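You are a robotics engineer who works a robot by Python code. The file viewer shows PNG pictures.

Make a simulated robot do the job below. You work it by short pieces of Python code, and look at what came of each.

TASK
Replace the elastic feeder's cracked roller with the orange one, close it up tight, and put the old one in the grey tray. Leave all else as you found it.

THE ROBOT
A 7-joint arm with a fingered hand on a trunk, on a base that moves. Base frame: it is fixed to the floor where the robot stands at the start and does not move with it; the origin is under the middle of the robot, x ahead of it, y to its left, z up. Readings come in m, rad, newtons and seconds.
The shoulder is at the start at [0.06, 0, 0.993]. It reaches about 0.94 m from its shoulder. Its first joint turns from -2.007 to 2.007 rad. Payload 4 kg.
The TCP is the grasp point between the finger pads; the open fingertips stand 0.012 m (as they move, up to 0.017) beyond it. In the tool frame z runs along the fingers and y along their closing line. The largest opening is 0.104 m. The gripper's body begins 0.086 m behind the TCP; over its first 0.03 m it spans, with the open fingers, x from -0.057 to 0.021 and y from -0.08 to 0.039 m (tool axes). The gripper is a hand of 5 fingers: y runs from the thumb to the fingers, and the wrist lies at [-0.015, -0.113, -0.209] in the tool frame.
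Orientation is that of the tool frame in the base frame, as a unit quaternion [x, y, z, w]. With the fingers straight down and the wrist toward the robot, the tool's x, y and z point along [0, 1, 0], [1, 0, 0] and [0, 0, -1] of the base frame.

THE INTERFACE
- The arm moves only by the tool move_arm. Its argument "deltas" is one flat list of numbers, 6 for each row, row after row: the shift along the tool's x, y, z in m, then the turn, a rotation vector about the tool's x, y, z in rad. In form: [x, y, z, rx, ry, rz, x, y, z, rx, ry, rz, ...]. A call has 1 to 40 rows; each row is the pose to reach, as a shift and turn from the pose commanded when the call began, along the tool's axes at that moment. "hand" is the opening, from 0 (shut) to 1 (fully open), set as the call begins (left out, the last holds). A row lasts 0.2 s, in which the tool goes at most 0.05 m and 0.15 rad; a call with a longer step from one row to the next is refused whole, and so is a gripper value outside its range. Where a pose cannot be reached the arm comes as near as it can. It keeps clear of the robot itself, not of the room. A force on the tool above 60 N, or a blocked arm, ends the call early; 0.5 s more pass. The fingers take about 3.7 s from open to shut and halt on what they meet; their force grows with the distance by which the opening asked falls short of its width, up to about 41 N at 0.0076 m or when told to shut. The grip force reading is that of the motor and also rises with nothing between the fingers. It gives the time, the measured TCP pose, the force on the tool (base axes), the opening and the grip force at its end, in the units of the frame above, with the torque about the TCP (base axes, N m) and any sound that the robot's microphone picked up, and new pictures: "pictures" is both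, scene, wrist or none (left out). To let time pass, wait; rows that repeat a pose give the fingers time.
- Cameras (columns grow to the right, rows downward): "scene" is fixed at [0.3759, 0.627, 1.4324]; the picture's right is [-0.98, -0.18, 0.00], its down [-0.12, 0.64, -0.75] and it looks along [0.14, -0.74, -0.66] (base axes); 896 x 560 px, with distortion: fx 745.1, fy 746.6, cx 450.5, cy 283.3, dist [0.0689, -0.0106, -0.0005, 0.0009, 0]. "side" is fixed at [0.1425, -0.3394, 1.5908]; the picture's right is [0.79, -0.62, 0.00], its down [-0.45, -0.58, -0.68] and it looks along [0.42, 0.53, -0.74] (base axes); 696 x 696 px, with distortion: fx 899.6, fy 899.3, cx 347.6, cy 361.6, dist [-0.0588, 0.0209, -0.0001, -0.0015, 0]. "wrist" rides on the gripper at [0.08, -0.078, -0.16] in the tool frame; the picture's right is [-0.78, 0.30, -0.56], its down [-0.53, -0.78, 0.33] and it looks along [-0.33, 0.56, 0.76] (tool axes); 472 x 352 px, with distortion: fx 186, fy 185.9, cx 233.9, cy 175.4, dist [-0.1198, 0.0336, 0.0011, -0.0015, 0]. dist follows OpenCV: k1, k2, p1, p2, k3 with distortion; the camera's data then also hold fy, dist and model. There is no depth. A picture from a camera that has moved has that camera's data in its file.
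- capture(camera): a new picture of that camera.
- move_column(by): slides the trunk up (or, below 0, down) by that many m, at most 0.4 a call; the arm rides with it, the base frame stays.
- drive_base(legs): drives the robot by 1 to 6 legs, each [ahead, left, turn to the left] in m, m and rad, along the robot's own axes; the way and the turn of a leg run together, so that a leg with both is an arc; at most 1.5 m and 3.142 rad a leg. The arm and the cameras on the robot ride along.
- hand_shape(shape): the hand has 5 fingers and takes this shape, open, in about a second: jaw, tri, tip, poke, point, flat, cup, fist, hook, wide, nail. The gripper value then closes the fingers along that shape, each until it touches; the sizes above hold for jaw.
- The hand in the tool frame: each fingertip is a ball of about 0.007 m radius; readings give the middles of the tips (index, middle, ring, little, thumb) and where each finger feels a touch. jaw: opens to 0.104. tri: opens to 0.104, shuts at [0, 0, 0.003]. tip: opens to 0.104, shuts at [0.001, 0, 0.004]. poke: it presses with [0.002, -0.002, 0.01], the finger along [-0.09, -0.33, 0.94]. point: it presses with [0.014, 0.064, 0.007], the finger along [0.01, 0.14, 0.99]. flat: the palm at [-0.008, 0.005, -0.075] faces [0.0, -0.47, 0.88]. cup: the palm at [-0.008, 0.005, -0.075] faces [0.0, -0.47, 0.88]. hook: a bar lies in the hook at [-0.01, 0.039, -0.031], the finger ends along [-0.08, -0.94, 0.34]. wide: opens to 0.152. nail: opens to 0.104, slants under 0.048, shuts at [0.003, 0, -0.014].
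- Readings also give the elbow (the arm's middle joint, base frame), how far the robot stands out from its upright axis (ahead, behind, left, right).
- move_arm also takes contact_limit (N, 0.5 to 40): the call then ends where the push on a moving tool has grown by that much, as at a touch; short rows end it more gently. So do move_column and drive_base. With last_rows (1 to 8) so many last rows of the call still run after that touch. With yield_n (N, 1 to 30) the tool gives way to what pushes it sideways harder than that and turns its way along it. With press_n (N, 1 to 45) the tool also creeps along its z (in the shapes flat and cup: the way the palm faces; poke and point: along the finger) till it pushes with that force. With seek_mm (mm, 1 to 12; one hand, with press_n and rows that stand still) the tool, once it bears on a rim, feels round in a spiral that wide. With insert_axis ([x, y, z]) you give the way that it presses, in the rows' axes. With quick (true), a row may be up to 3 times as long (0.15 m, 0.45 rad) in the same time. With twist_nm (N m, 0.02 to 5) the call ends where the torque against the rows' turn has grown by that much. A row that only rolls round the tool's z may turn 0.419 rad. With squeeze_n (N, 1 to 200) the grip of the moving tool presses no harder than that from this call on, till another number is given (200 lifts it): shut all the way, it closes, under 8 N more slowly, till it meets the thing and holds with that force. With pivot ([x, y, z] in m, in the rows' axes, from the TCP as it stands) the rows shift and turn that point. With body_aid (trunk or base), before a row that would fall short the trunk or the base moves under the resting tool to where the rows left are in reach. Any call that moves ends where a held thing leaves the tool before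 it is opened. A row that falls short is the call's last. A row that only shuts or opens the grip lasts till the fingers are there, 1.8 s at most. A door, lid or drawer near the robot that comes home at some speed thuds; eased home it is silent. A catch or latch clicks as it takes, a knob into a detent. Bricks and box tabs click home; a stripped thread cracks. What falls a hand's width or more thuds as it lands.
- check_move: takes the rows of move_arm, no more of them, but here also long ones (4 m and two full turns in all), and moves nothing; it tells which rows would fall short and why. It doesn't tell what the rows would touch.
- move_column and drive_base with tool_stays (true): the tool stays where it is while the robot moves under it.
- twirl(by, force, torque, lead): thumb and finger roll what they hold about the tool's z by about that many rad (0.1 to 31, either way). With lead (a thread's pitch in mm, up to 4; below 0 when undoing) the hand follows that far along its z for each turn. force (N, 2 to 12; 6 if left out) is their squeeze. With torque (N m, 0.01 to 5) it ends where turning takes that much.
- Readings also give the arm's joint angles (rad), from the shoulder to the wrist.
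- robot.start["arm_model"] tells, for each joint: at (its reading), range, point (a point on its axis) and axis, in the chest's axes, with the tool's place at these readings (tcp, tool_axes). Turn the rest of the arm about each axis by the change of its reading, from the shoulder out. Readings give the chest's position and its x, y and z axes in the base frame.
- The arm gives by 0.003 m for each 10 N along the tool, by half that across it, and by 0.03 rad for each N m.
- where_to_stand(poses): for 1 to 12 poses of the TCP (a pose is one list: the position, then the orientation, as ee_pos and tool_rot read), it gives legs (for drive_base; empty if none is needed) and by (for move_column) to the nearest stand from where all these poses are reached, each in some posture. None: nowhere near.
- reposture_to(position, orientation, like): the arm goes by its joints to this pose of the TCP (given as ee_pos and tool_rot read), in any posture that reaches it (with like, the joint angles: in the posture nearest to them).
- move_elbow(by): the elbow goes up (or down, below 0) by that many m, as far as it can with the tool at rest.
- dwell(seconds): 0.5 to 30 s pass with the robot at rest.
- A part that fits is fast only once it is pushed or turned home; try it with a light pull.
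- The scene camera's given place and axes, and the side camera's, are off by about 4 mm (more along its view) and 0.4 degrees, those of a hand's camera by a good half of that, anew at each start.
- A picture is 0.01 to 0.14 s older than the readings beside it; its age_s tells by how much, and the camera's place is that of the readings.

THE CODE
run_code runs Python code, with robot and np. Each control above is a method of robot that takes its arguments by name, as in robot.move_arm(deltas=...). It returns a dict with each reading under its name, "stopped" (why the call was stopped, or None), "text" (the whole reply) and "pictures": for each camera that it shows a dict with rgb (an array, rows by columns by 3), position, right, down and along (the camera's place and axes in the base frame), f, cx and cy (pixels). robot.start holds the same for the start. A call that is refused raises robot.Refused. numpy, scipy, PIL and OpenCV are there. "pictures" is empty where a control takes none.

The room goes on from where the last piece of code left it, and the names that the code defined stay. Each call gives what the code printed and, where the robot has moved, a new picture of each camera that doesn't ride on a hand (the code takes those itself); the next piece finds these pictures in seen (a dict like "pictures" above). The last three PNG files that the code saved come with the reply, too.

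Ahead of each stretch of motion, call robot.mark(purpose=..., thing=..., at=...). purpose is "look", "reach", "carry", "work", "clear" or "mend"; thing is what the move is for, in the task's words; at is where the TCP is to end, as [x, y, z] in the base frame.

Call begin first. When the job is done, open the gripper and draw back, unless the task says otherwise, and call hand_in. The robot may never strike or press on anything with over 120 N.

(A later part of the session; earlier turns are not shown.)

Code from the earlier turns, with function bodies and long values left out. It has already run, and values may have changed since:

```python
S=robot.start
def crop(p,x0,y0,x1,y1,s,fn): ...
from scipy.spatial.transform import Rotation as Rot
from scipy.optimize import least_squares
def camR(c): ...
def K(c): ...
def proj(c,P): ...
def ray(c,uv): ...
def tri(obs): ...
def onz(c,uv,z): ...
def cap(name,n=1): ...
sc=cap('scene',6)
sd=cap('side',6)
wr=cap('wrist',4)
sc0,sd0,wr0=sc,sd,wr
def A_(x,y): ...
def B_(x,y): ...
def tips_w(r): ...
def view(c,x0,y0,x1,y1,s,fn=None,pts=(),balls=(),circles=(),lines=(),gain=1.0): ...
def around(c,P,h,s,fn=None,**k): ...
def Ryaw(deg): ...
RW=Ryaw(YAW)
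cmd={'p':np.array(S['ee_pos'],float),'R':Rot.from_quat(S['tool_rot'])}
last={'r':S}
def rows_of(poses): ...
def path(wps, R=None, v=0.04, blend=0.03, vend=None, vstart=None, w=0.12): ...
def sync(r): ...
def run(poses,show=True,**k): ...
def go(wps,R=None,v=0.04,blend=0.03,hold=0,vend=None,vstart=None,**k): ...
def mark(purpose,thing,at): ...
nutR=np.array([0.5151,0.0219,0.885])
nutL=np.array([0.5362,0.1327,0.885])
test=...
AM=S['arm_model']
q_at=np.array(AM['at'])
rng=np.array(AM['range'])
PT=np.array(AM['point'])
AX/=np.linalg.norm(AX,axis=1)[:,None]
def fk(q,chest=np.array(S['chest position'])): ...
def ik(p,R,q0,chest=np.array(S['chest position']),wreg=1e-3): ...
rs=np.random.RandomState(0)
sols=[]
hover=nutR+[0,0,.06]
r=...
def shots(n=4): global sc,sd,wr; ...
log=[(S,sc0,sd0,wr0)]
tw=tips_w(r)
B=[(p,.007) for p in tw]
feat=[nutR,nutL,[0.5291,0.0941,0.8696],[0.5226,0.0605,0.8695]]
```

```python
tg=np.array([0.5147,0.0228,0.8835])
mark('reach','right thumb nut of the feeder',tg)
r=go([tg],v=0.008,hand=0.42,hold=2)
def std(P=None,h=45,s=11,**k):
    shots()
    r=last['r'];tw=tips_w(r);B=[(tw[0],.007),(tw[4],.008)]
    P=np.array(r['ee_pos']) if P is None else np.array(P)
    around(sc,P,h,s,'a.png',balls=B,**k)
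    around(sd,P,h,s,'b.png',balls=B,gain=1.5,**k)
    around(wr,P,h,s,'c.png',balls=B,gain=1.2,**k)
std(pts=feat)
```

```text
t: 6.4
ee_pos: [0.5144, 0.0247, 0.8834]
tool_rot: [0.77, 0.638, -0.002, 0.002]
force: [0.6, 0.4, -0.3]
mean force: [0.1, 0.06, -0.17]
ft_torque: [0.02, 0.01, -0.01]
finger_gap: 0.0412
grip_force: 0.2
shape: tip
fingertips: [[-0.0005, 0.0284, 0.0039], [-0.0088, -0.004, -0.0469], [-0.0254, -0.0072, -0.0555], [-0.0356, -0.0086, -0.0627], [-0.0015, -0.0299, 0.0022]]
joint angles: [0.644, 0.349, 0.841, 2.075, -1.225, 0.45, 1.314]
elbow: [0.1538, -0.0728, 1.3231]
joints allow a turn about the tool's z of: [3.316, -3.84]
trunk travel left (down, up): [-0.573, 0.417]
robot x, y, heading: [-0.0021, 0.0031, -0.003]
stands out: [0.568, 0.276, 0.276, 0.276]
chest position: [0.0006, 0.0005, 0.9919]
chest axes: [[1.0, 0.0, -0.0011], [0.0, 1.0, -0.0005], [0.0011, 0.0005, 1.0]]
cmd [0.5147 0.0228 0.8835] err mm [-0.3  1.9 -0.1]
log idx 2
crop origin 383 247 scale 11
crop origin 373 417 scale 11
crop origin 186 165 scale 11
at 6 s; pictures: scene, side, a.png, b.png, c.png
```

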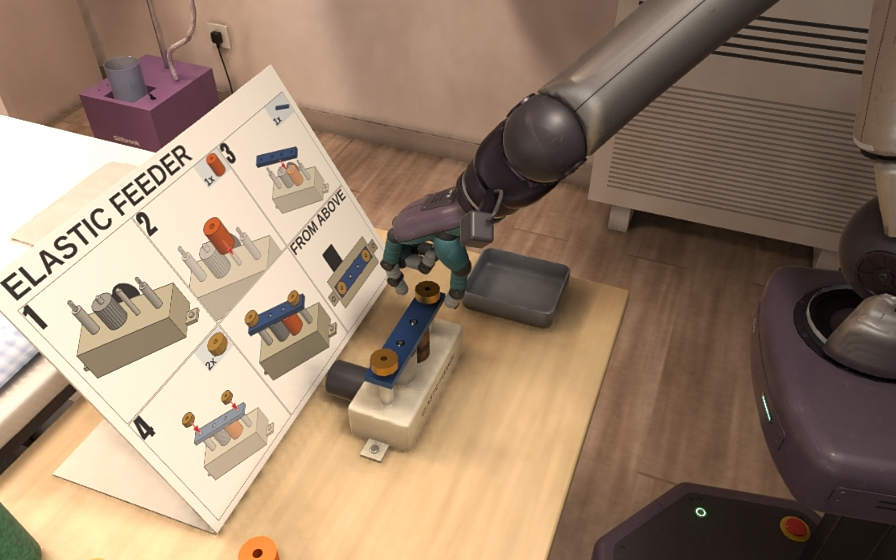

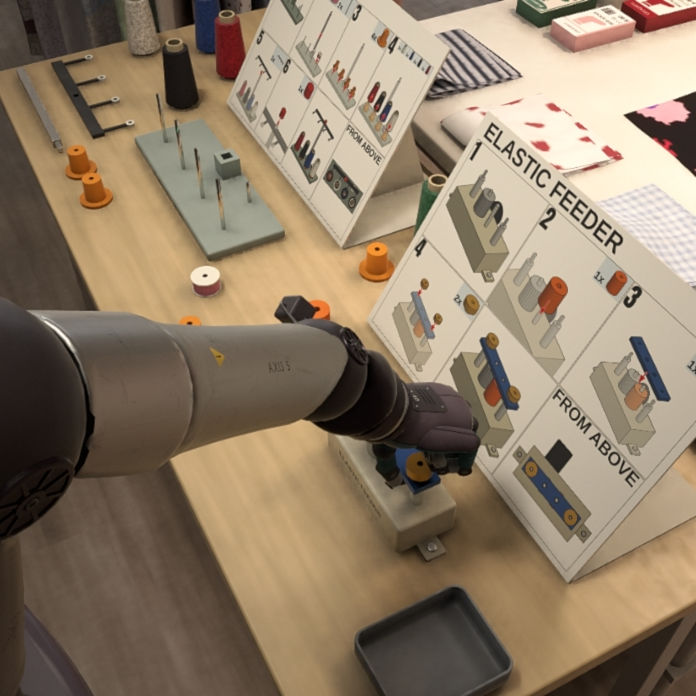

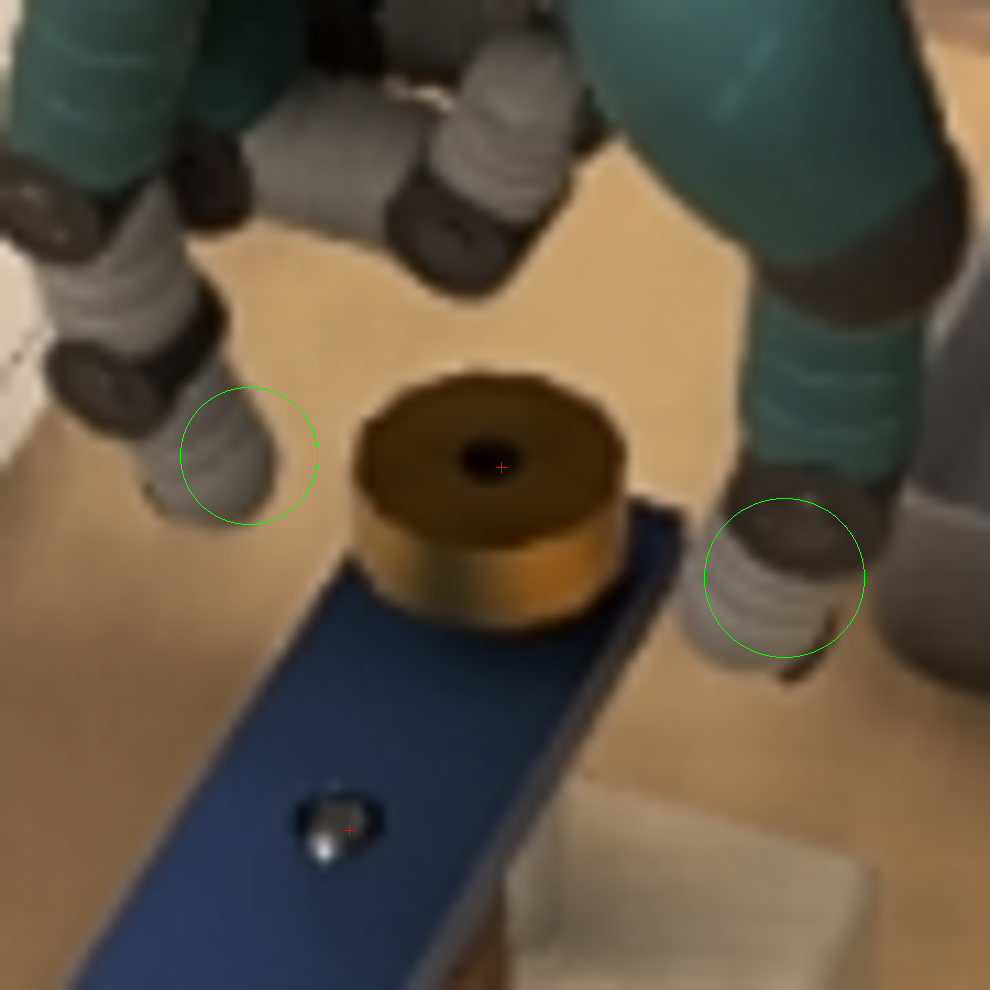

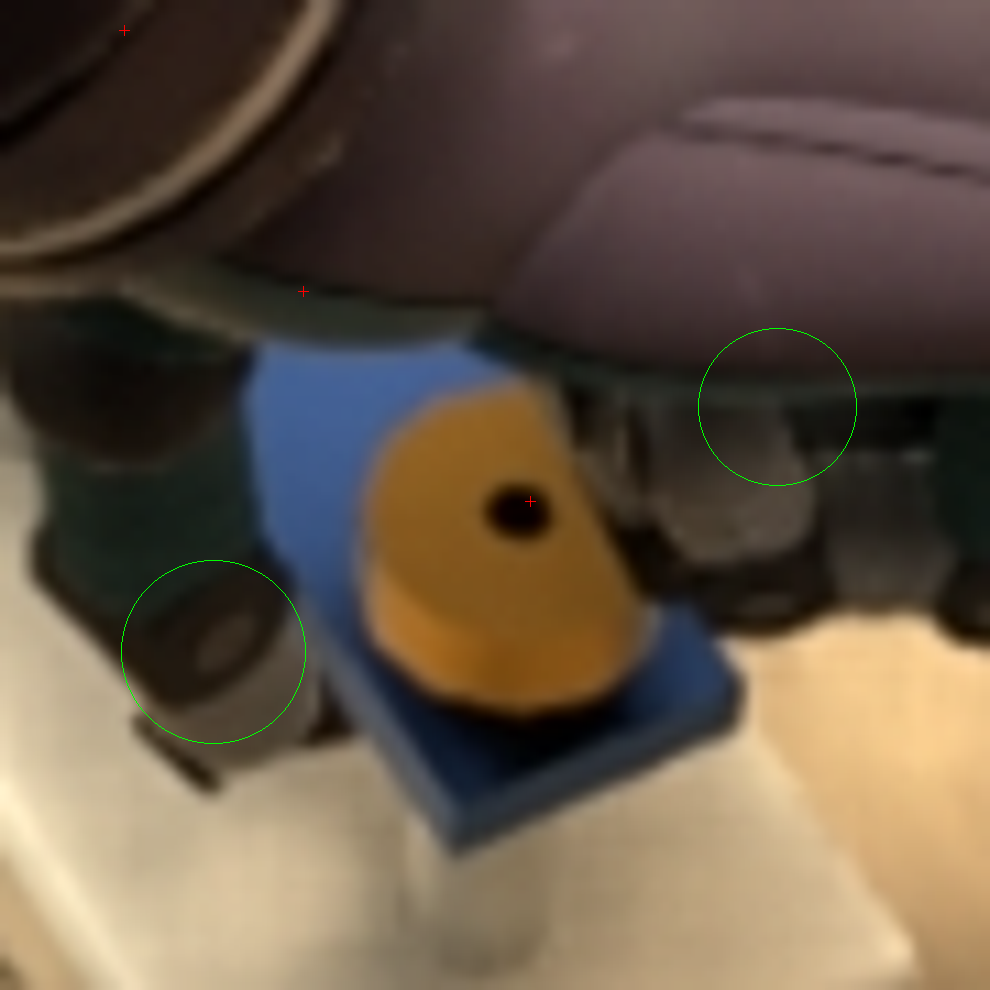

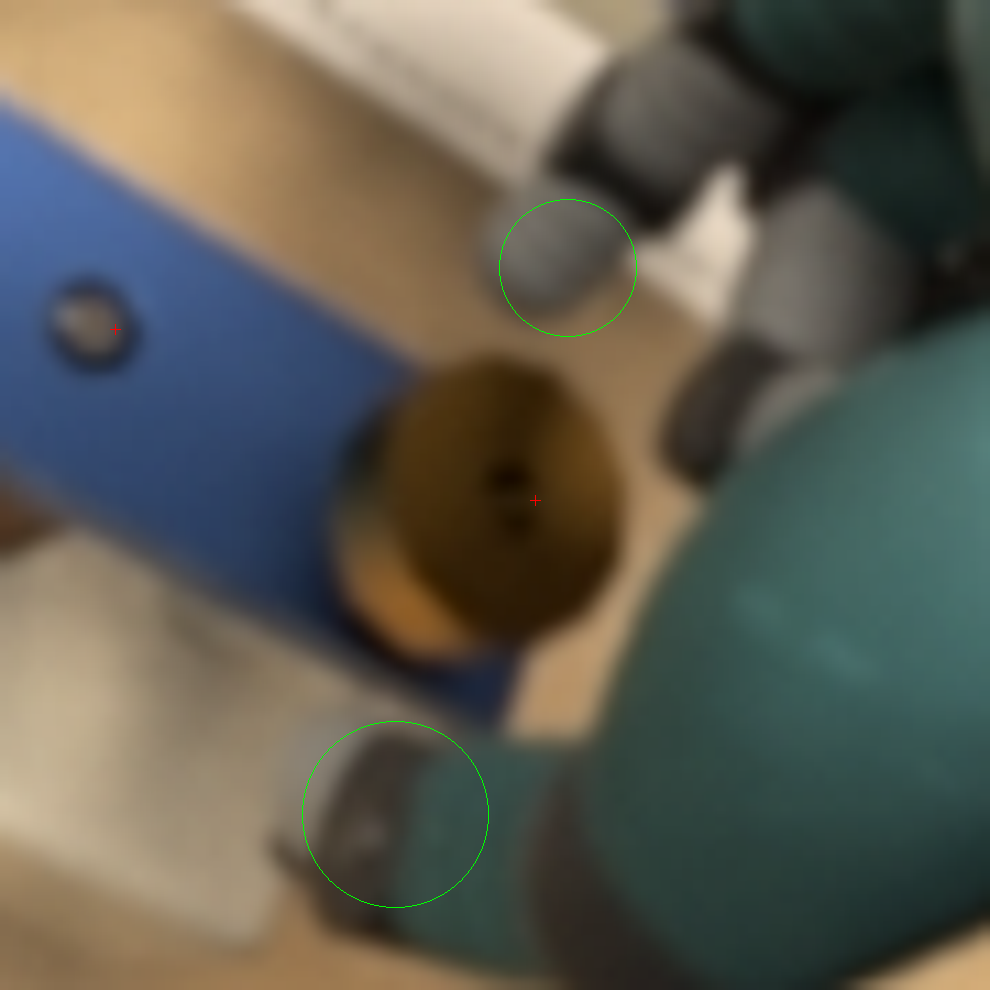

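```python
c=robot.capture(camera='wrist');print(c.keys(),c['pictures']['wrist']['position'])
r=robot.dwell(seconds=0.5);print(r['text']);last['r']=r
for rr,a,b,w in log+[(r,0,0,c['pictures']['wrist'])]:
    R=Rot.from_quat(rr['tool_rot']);print(R.inv().apply(w['position']-np.array(rr['ee_pos'])).round(4),(R.inv()*Rot.from_matrix(camR(w).T)).as_rotvec().round(4))
std(pts=feat)
```

```text
dict_keys(['stopped', 'text', 'taken', 'pictures']) [0.4539 0.119  1.0411]
t: 6.9
ee_pos: [0.5142, 0.0247, 0.8833]
tool_rot: [0.77, 0.638, -0.002, 0.002]
force: [0.2, 0.5, 1.0]
mean force: [0.11, -0.01, -0.07]
ft_torque: [-0.01, 0.01, -0.01]
finger_gap: 0.0412
grip_force: 0.0
shape: tip
fingertips: [[-0.0005, 0.0284, 0.0039], [-0.0088, -0.004, -0.0469], [-0.0254, -0.0072, -0.0555], [-0.0356, -0.0086, -0.0627], [-0.0015, -0.0299, 0.0022]]
joint angles: [0.644, 0.349, 0.841, 2.077, -1.225, 0.45, 1.314]
elbow: [0.1538, -0.0728, 1.3231]
trunk travel left (down, up): [-0.573, 0.417]
robot x, y, heading: [-0.0021, 0.0031, -0.003]
stands out: [0.568, 0.276, 0.276, 0.276]
chest position: [0.0006, 0.0005, 0.9919]
chest axes: [[1.0, 0.0, -0.0011], [0.0, 1.0, -0.0005], [0.0011, 0.0005, 1.0]]
[ 0.079  -0.0776 -0.1588] [-0.6712  0.6721  2.5073]
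[ 0.0818 -0.0778 -0.1595] [-0.6748  0.6711  2.5094]
[ 0.0805 -0.0769 -0.1582] [-0.675   0.6705  2.5069]
[ 0.0806 -0.0767 -0.1583] [-0.675   0.6705  2.5069]
log idx 3
crop origin 383 247 scale 11
crop origin 373 417 scale 11
crop origin 186 165 scale 11
at 7 s; pictures: scene, side, a.png, b.png, c.png
```

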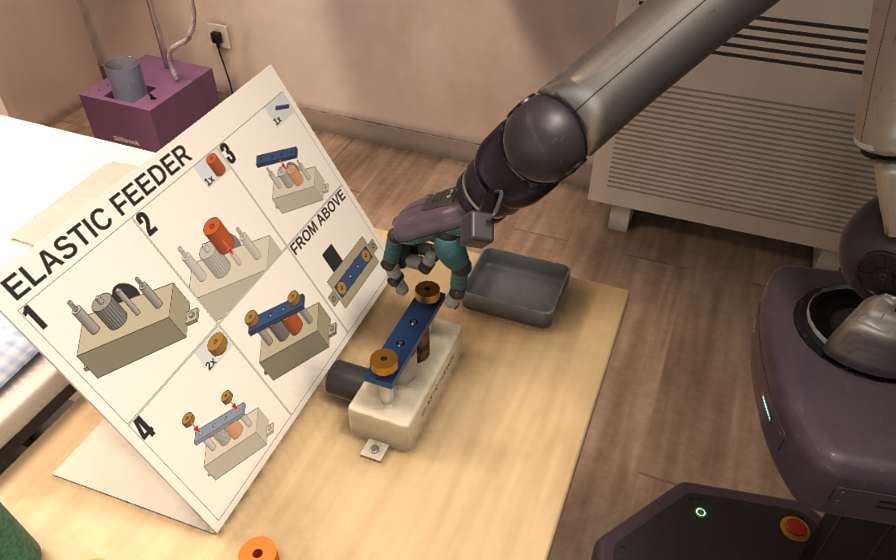

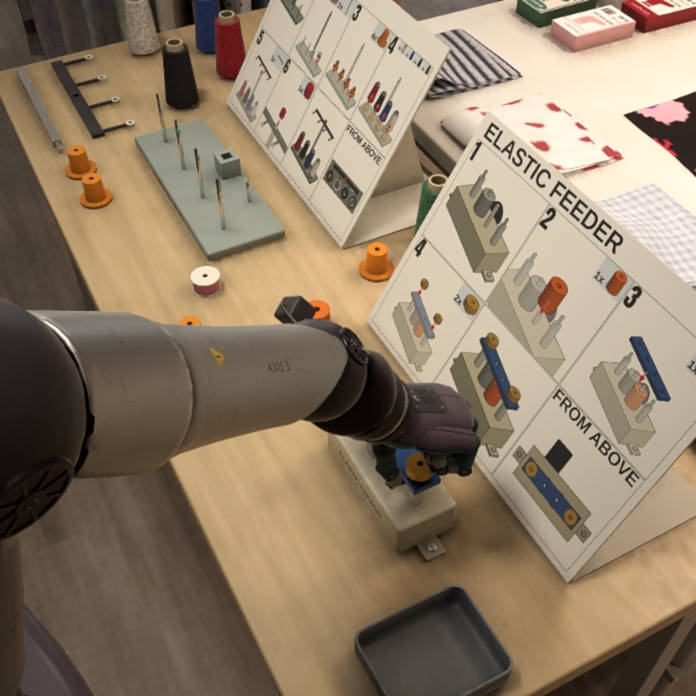

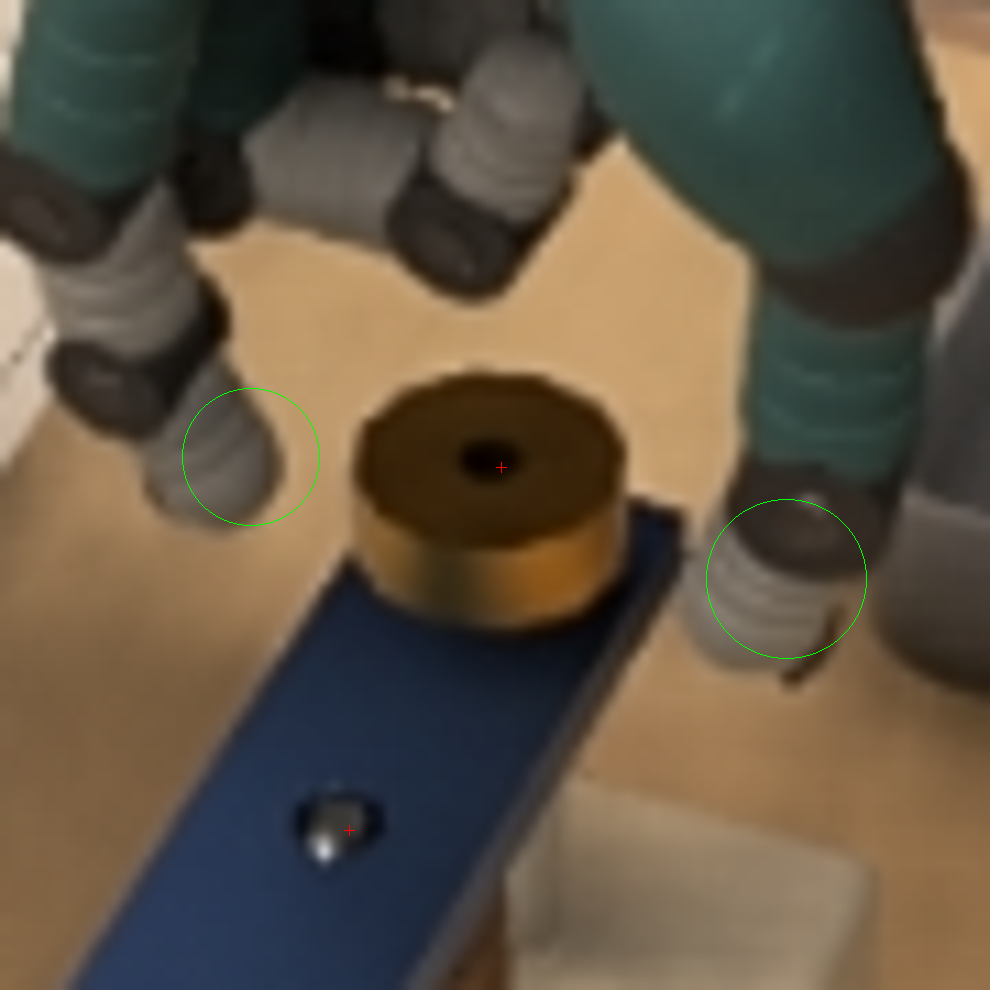

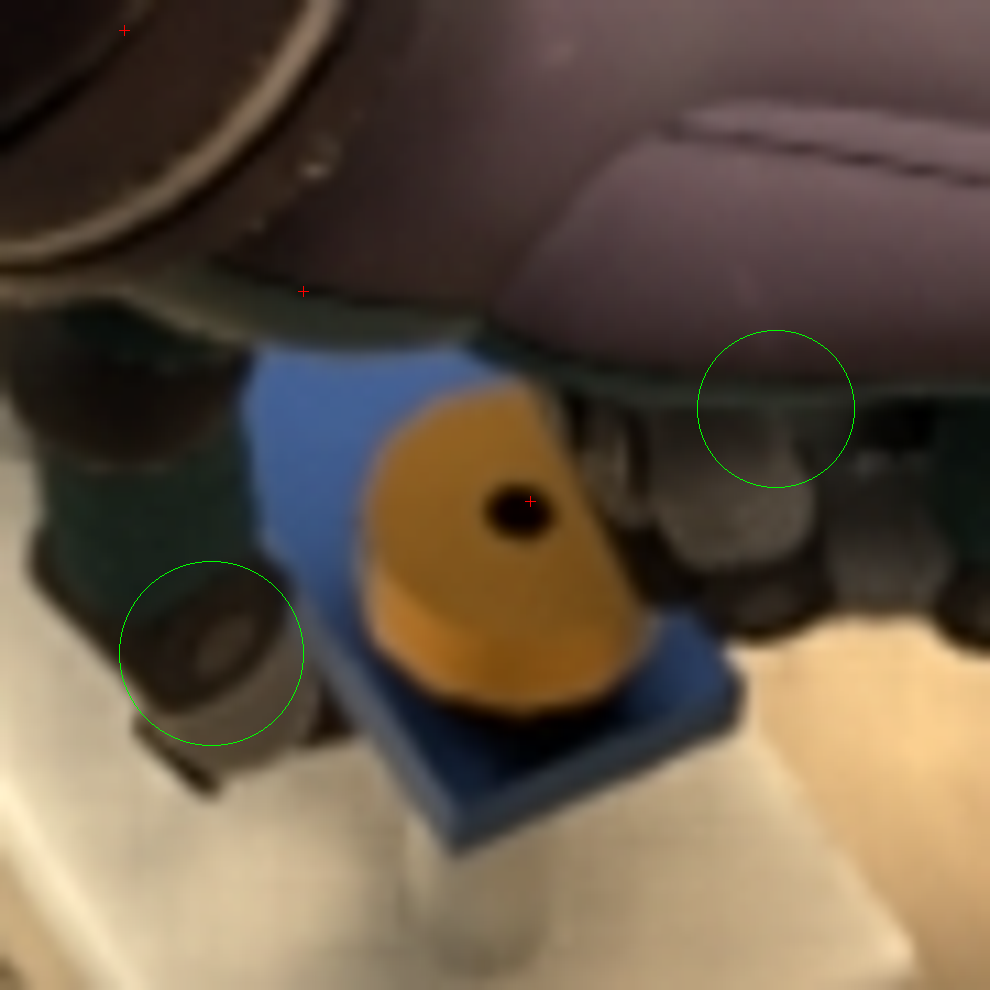

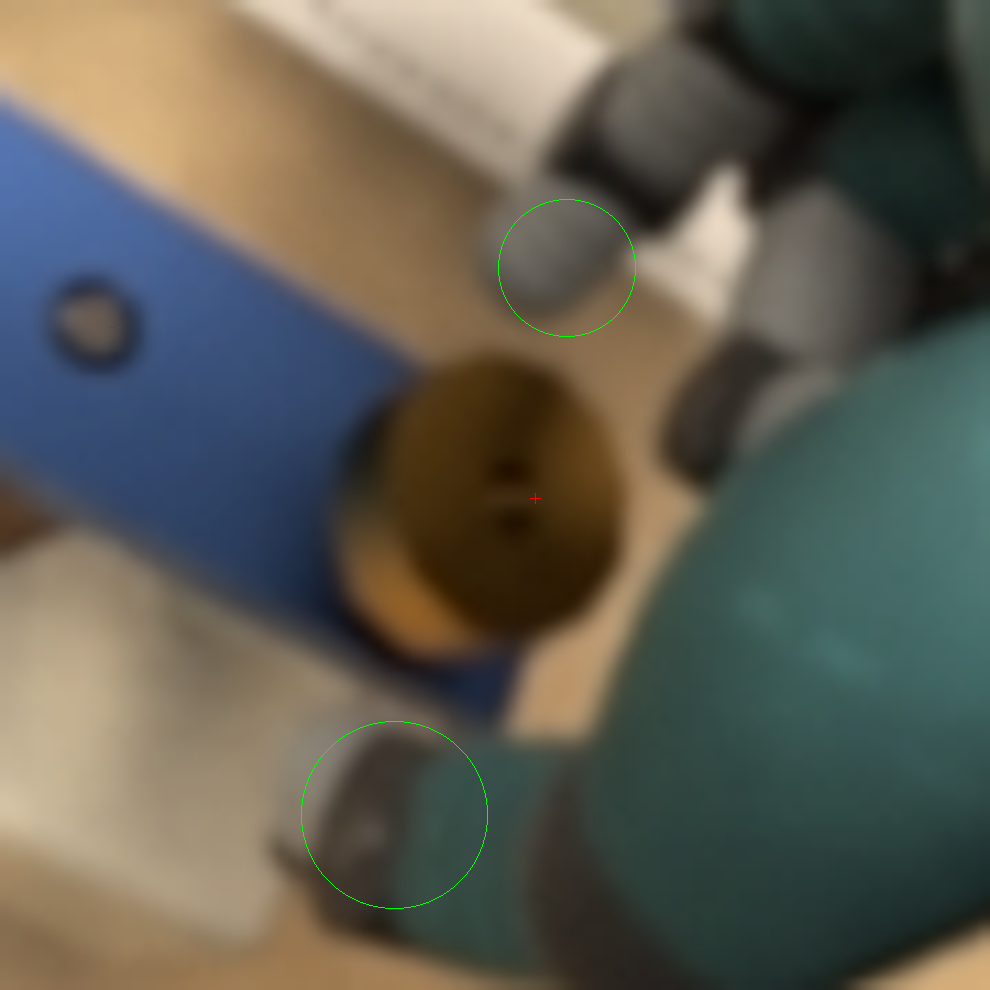

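```python
tg=cmd['p']+np.array([-0.0007,-0.0012,0.0018])
mark('work','right thumb nut of the feeder',tg)
r=run([(tg,RW)],hand=0.32)
r=robot.twirl(by=-6.28,force=8,torque=0.6,lead=-1.0);print(r['text']);last['r']=r
std(pts=feat)
```

```text
t: 7.7
ee_pos: [0.5132, 0.0221, 0.8851]
tool_rot: [0.77, 0.638, -0.002, 0.002]
force: [-0.9, -0.1, 0.0]
ft_torque: [0.0, 0.01, -0.02]
finger_gap: 0.031
grip_force: 0.0
shape: tip
fingertips: [[0.0011, 0.0219, 0.0023], [-0.0088, -0.0036, -0.0477], [-0.0248, -0.0065, -0.0559], [-0.0365, -0.009, -0.0616], [0.0007, -0.0213, 0.0025]]
touch: [-, -, -, -, [-0.0011, -0.0141, 0.0028]]
joint angles: [0.656, 0.34, 0.848, 2.077, -1.206, 0.449, 1.295]
elbow: [0.1513, -0.0729, 1.3237]
joints allow a turn about the tool's z of: [3.316, -3.84]
trunk travel left (down, up): [-0.573, 0.417]
robot x, y, heading: [-0.0021, 0.0031, -0.003]
stands out: [0.562, 0.276, 0.276, 0.276]
chest position: [0.0005, 0.0005, 0.9919]
chest axes: [[1.0, 0.0, -0.001], [0.0, 1.0, -0.0005], [0.001, 0.0005, 1.0]]
cmd [0.514  0.0216 0.8853] err mm [-0.8  0.5 -0.2]
t: 32.3
ee_pos: [0.5166, 0.0223, 0.8872]
tool_rot: [-0.635, 0.772, 0.002, -0.001]
force: [0.4, -0.3, -0.5]
mean force: [-0.14, -0.03, -0.22]
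ft_torque: [-0.02, -0.03, 0.04]
finger_gap: 0.0318
grip_force: 0.0
shape: tip
fingertips: [[-0.0004, 0.024, 0.0043], [-0.0078, -0.0033, -0.0485], [-0.0248, -0.0071, -0.0569], [-0.0373, -0.0078, -0.0623], [-0.0001, -0.0247, 0.0042]]
joint angles: [0.525, 1.093, 1.155, 1.194, -0.536, 1.899, -2.395]
elbow: [0.3305, -0.1555, 1.1524]
trunk travel left (down, up): [-0.572, 0.418]
robot x, y, heading: [-0.0021, 0.0031, -0.003]
stands out: [0.696, 0.276, 0.276, 0.276]
chest position: [0.0025, 0.0008, 0.9921]
chest axes: [[1.0, 0.0, -0.0019], [0.0, 1.0, -0.0002], [0.0019, 0.0002, 1.0]]
fingers rolled: -6.283
strokes: 3
log idx 4
crop origin 382 243 scale 11
crop origin 377 415 scale 11
crop origin 186 164 scale 11
at 32 s; pictures: scene, side, a.png, b.png, c.png
```

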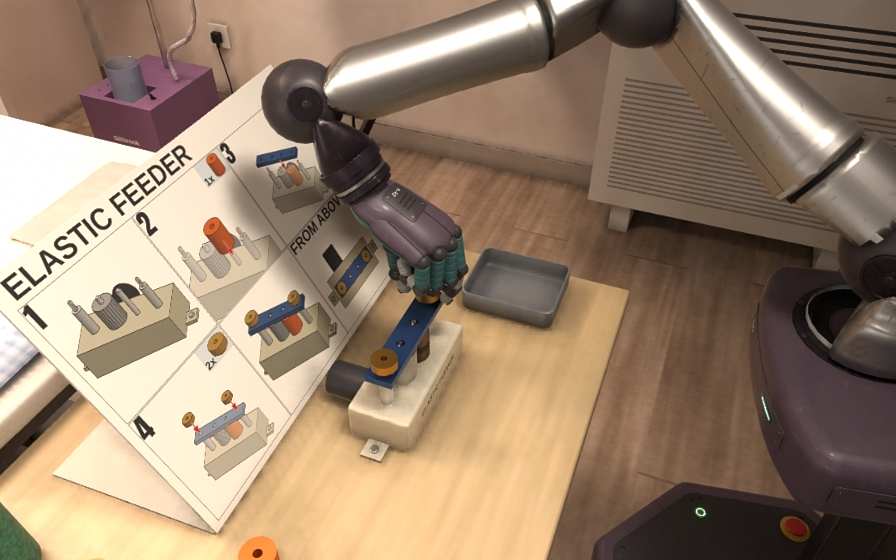

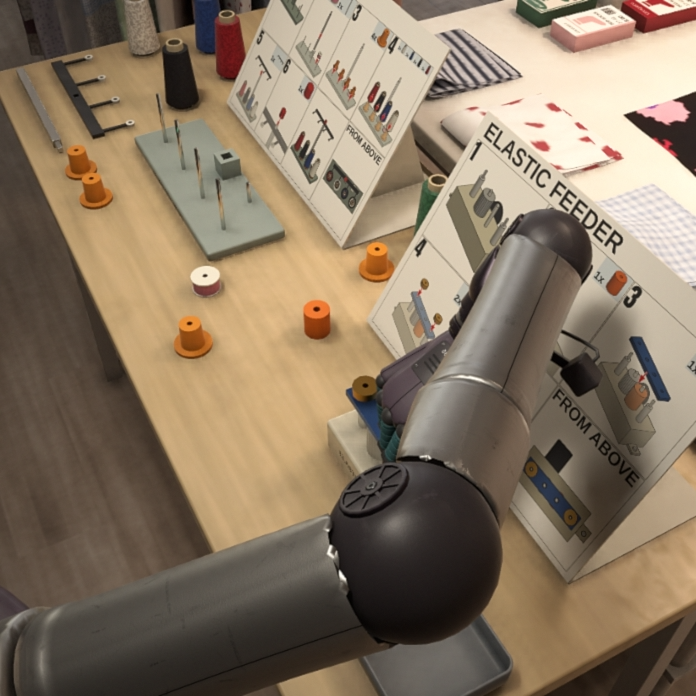

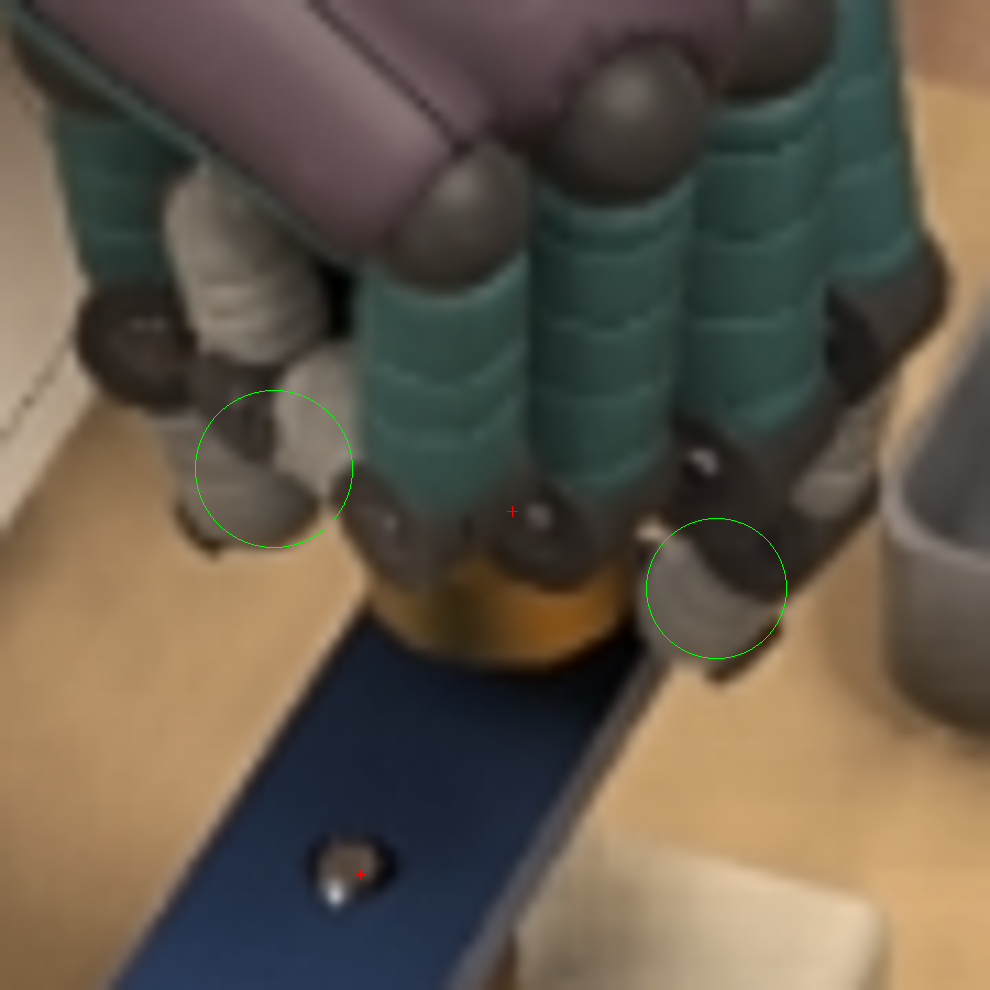

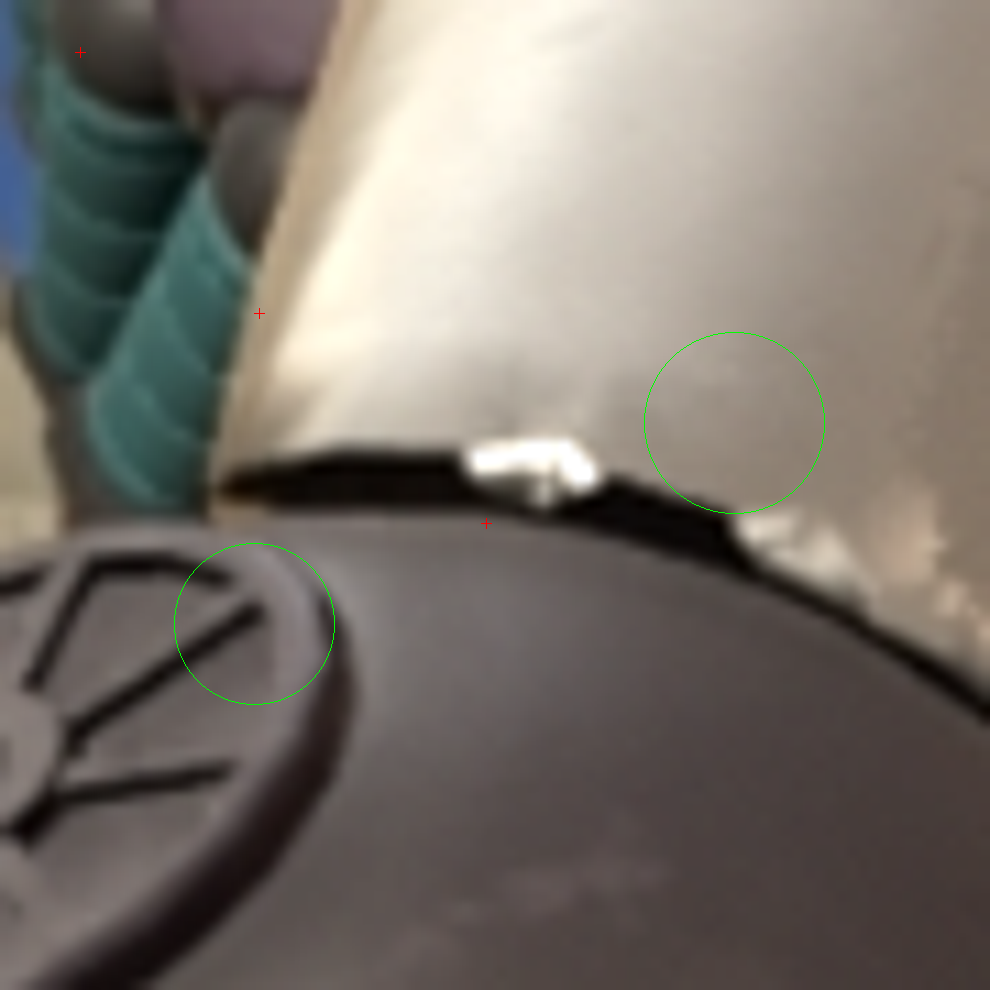

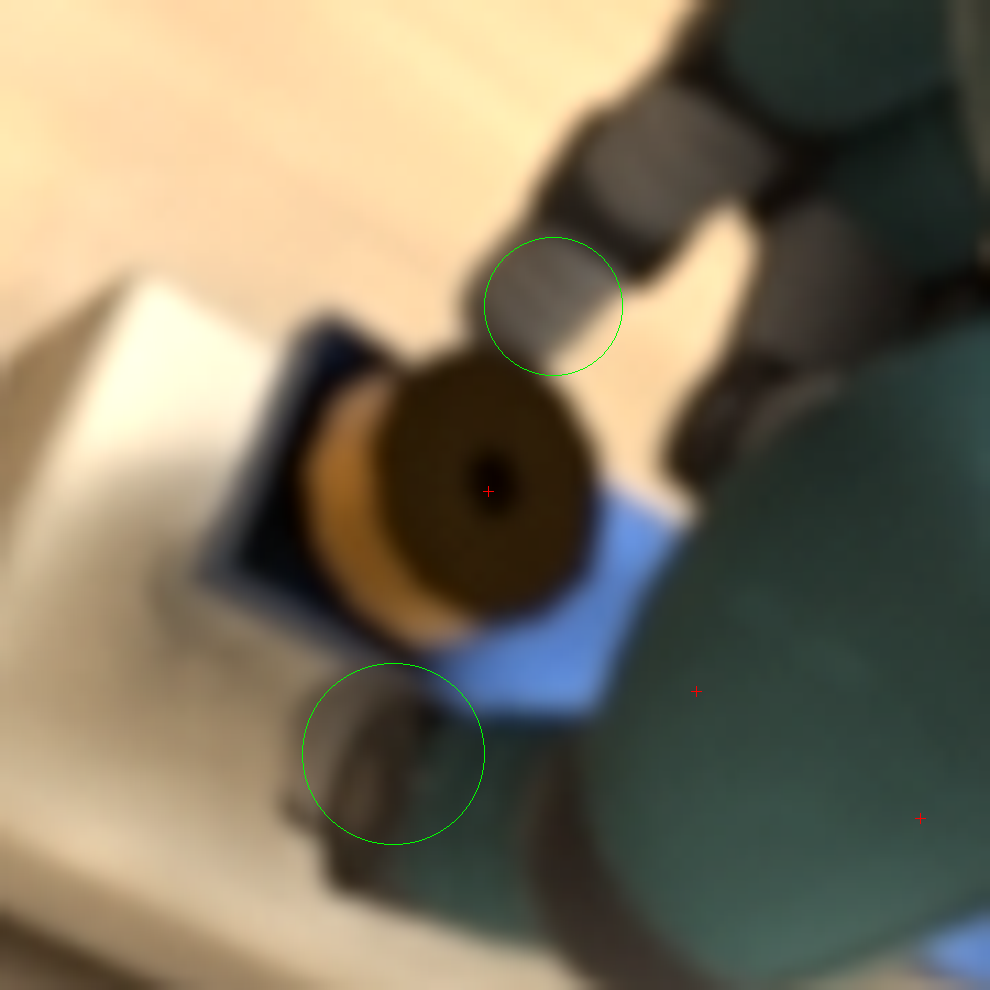

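```python
mark('work','right thumb nut of the feeder',[0.515,0.022,0.891])
r=robot.twirl(by=-31,force=8,torque=0.6,lead=-1.0);print(r['text']);last['r']=r;sync(r)
std(pts=feat)
```

```text
t: 94.7
ee_pos: [0.5145, 0.023, 0.8895]
tool_rot: [0.758, -0.652, -0.002, -0.002]
force: [0.0, -1.0, 0.3]
mean force: [0.1, -0.27, -1.1]
ft_torque: [-0.03, -0.03, 0.03]
finger_gap: 0.0274
grip_force: 0.0
shape: tip
fingertips: [[0.0005, 0.0211, 0.0034], [-0.0085, -0.0021, -0.0582], [-0.025, -0.0045, -0.0658], [-0.0377, -0.0053, -0.0708], [0.002, -0.0201, 0.002]]
joint angles: [0.426, 1.012, 1.033, 1.211, -0.588, 1.941, -2.731]
elbow: [0.3302, -0.1228, 1.1791]
trunk travel left (down, up): [-0.572, 0.418]
robot x, y, heading: [-0.0021, 0.0031, -0.003]
stands out: [0.691, 0.276, 0.276, 0.276]
chest position: [0.0025, 0.001, 0.9922]
chest axes: [[1.0, 0.0001, -0.0019], [-0.0001, 1.0, -0.0004], [0.0019, 0.0004, 1.0]]
fingers rolled: -9.774
strokes: 7
log idx 5
crop origin 383 242 scale 11
crop origin 375 414 scale 11
crop origin 185 164 scale 11
at 95 s; pictures: scene, side, a.png, b.png, c.png
```

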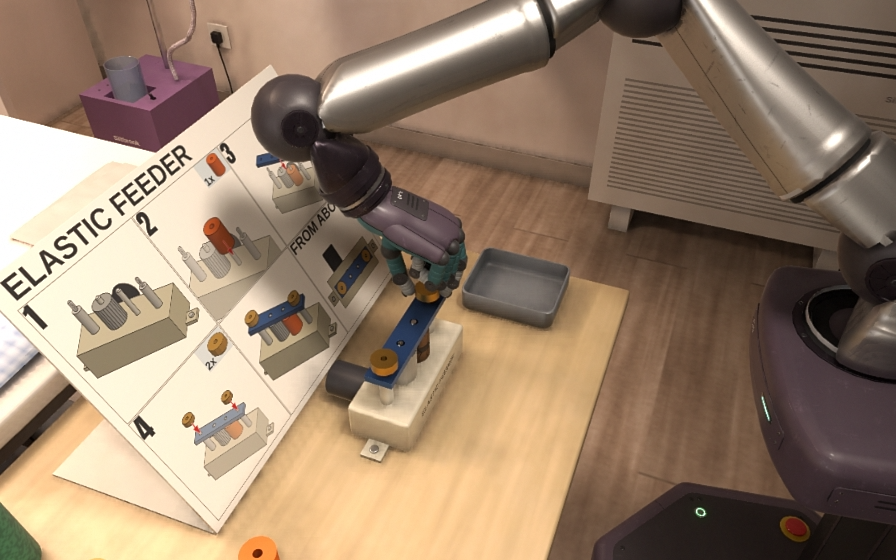

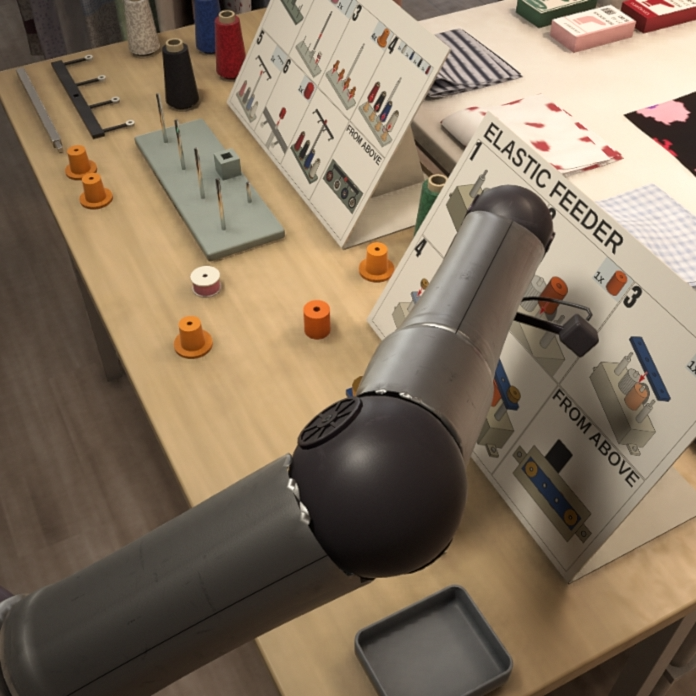

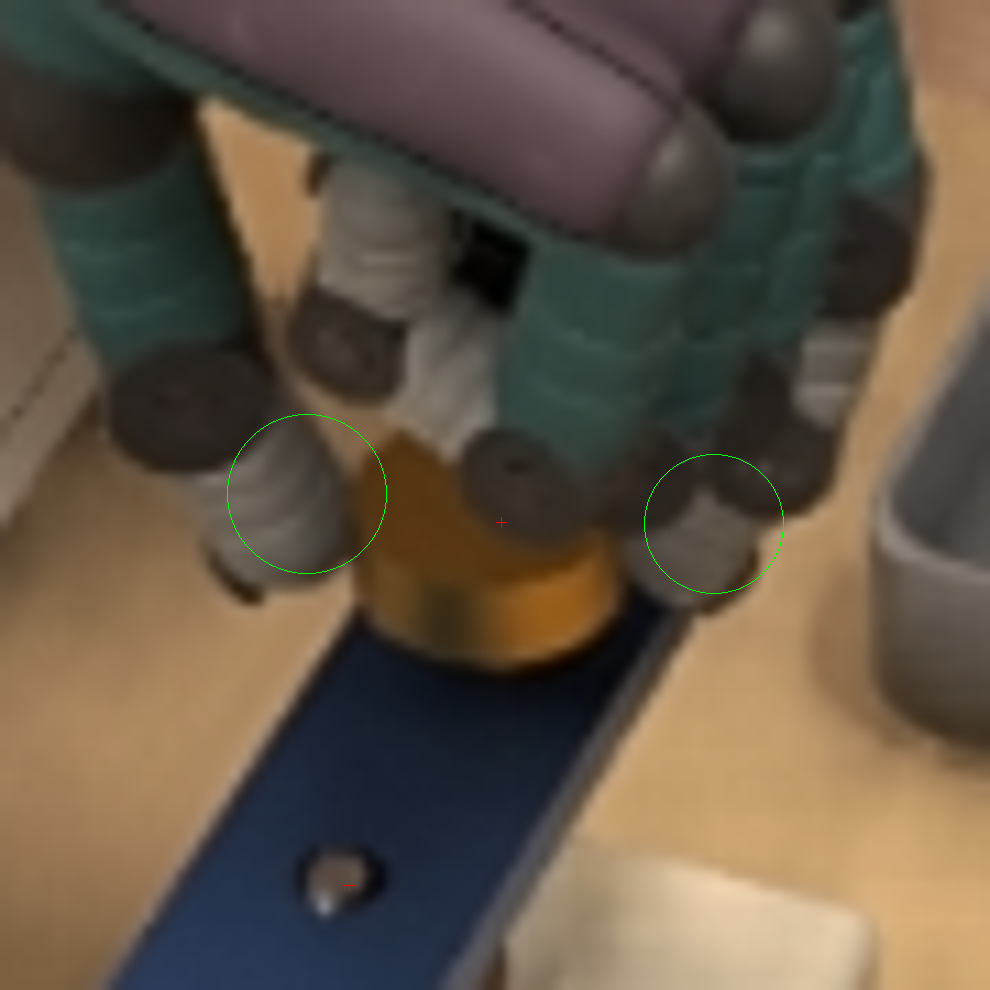

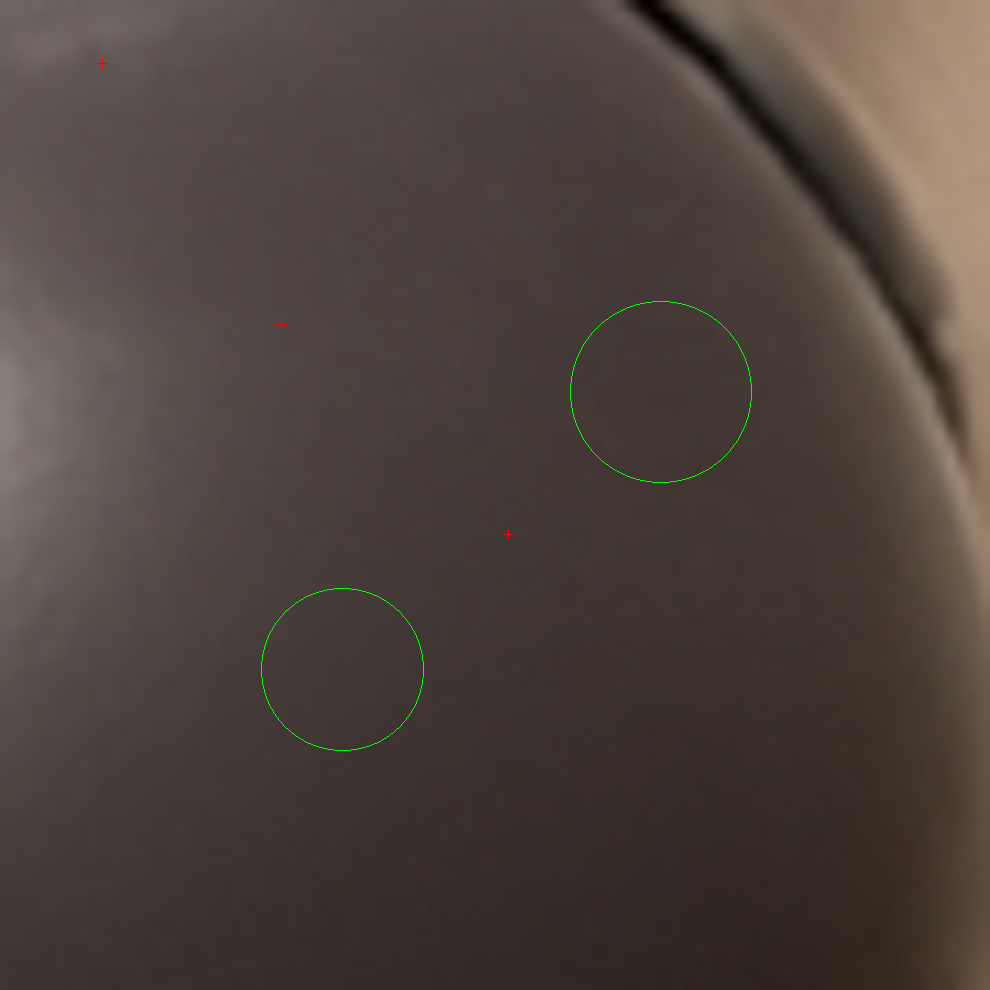

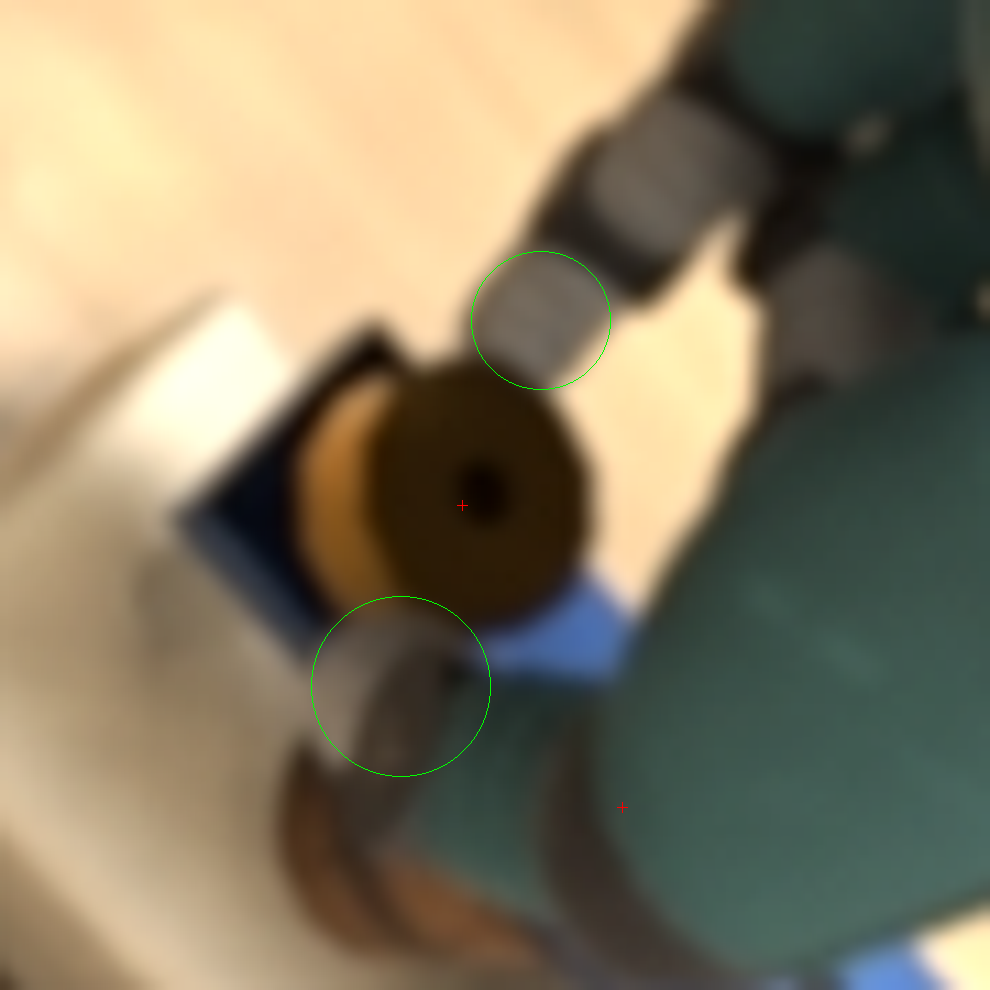

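```python
KEYS=['t','ee_pos','force','mean force','ft_torque','finger_gap','grip_force','touch','joint angles']
def brief(r):
    skip=('fingertips','elbow','trunk travel','robot x','stands out','chest ')
    print(' | '.join(l for l in r['text'].split('\n') if not l.startswith(skip)))
def yaw_of(R): y=R.apply([0,1,0]);return np.degrees(np.arctan2(y[1],y[0]))
def raw(rows,**k):
    rows=np.array(rows,float)
    r=robot.move_arm(deltas=[float(x) for x in rows.ravel()],**k);last['r']=r
    if r['stopped'] or 'press_n' in k or 'yield_n' in k: sync(r)
    else:
        cmd['p']=cmd['p']+cmd['R'].apply(rows[-1,:3]);cmd['R']=cmd['R']*Rot.from_rotvec(rows[-1,3:])
    brief(r);return r
def angs(total,w=0.25):
    ramp=[w*.35,w*.7];n=max(0,int(np.ceil((abs(total)-2*sum(ramp))/w)))
    st=np.array(ramp+[w]*n+ramp[::-1]);return np.cumsum(st)/st.sum()*total
def spin(total,dz=0,w=0.25):
    return [[0,0,dz*a/total,0,0,a] for a in angs(total,w)]
print(robot.check_move(deltas=[float(x) for x in np.ravel(spin(6.2,0.0015,0.3))])['text'])
mark('work','right thumb nut of the feeder',[0.515,0.022,0.889])
r=raw([[0,0,0,0,0,0]]+[[0,0,0.0015,0,0,a] for a in angs(6.2,0.3)],hand=0.40)
std(pts=feat)
```

```text
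every row is in reach
fingertips at the last pose, as now bent (base frame): [[0.495, 0.017, 0.884], [0.515, 0.031, 0.946], [0.513, 0.048, 0.954], [0.511, 0.06, 0.959], [0.534, 0.027, 0.885]]
t: 100.8 | ee_pos: [0.5151, 0.0242, 0.888] | tool_rot: [0.784, -0.621, -0.002, 0.001] | force: [-0.9, -0.3, -0.4] | ft_torque: [-0.02, 0.0, 0.0] | finger_gap: 0.0416 | grip_force: 0.1 | shape: tip | joint angles: [-0.487, 0.874, -0.681, 1.218, 0.281, 1.822, 2.73] | joints allow a turn about the tool's z of: [0.524, -2.793]
log idx 6
crop origin 383 243 scale 11
crop origin 374 414 scale 11
crop origin 185 164 scale 11
at 101 s; pictures: scene, side, a.png, b.png, c.png
```

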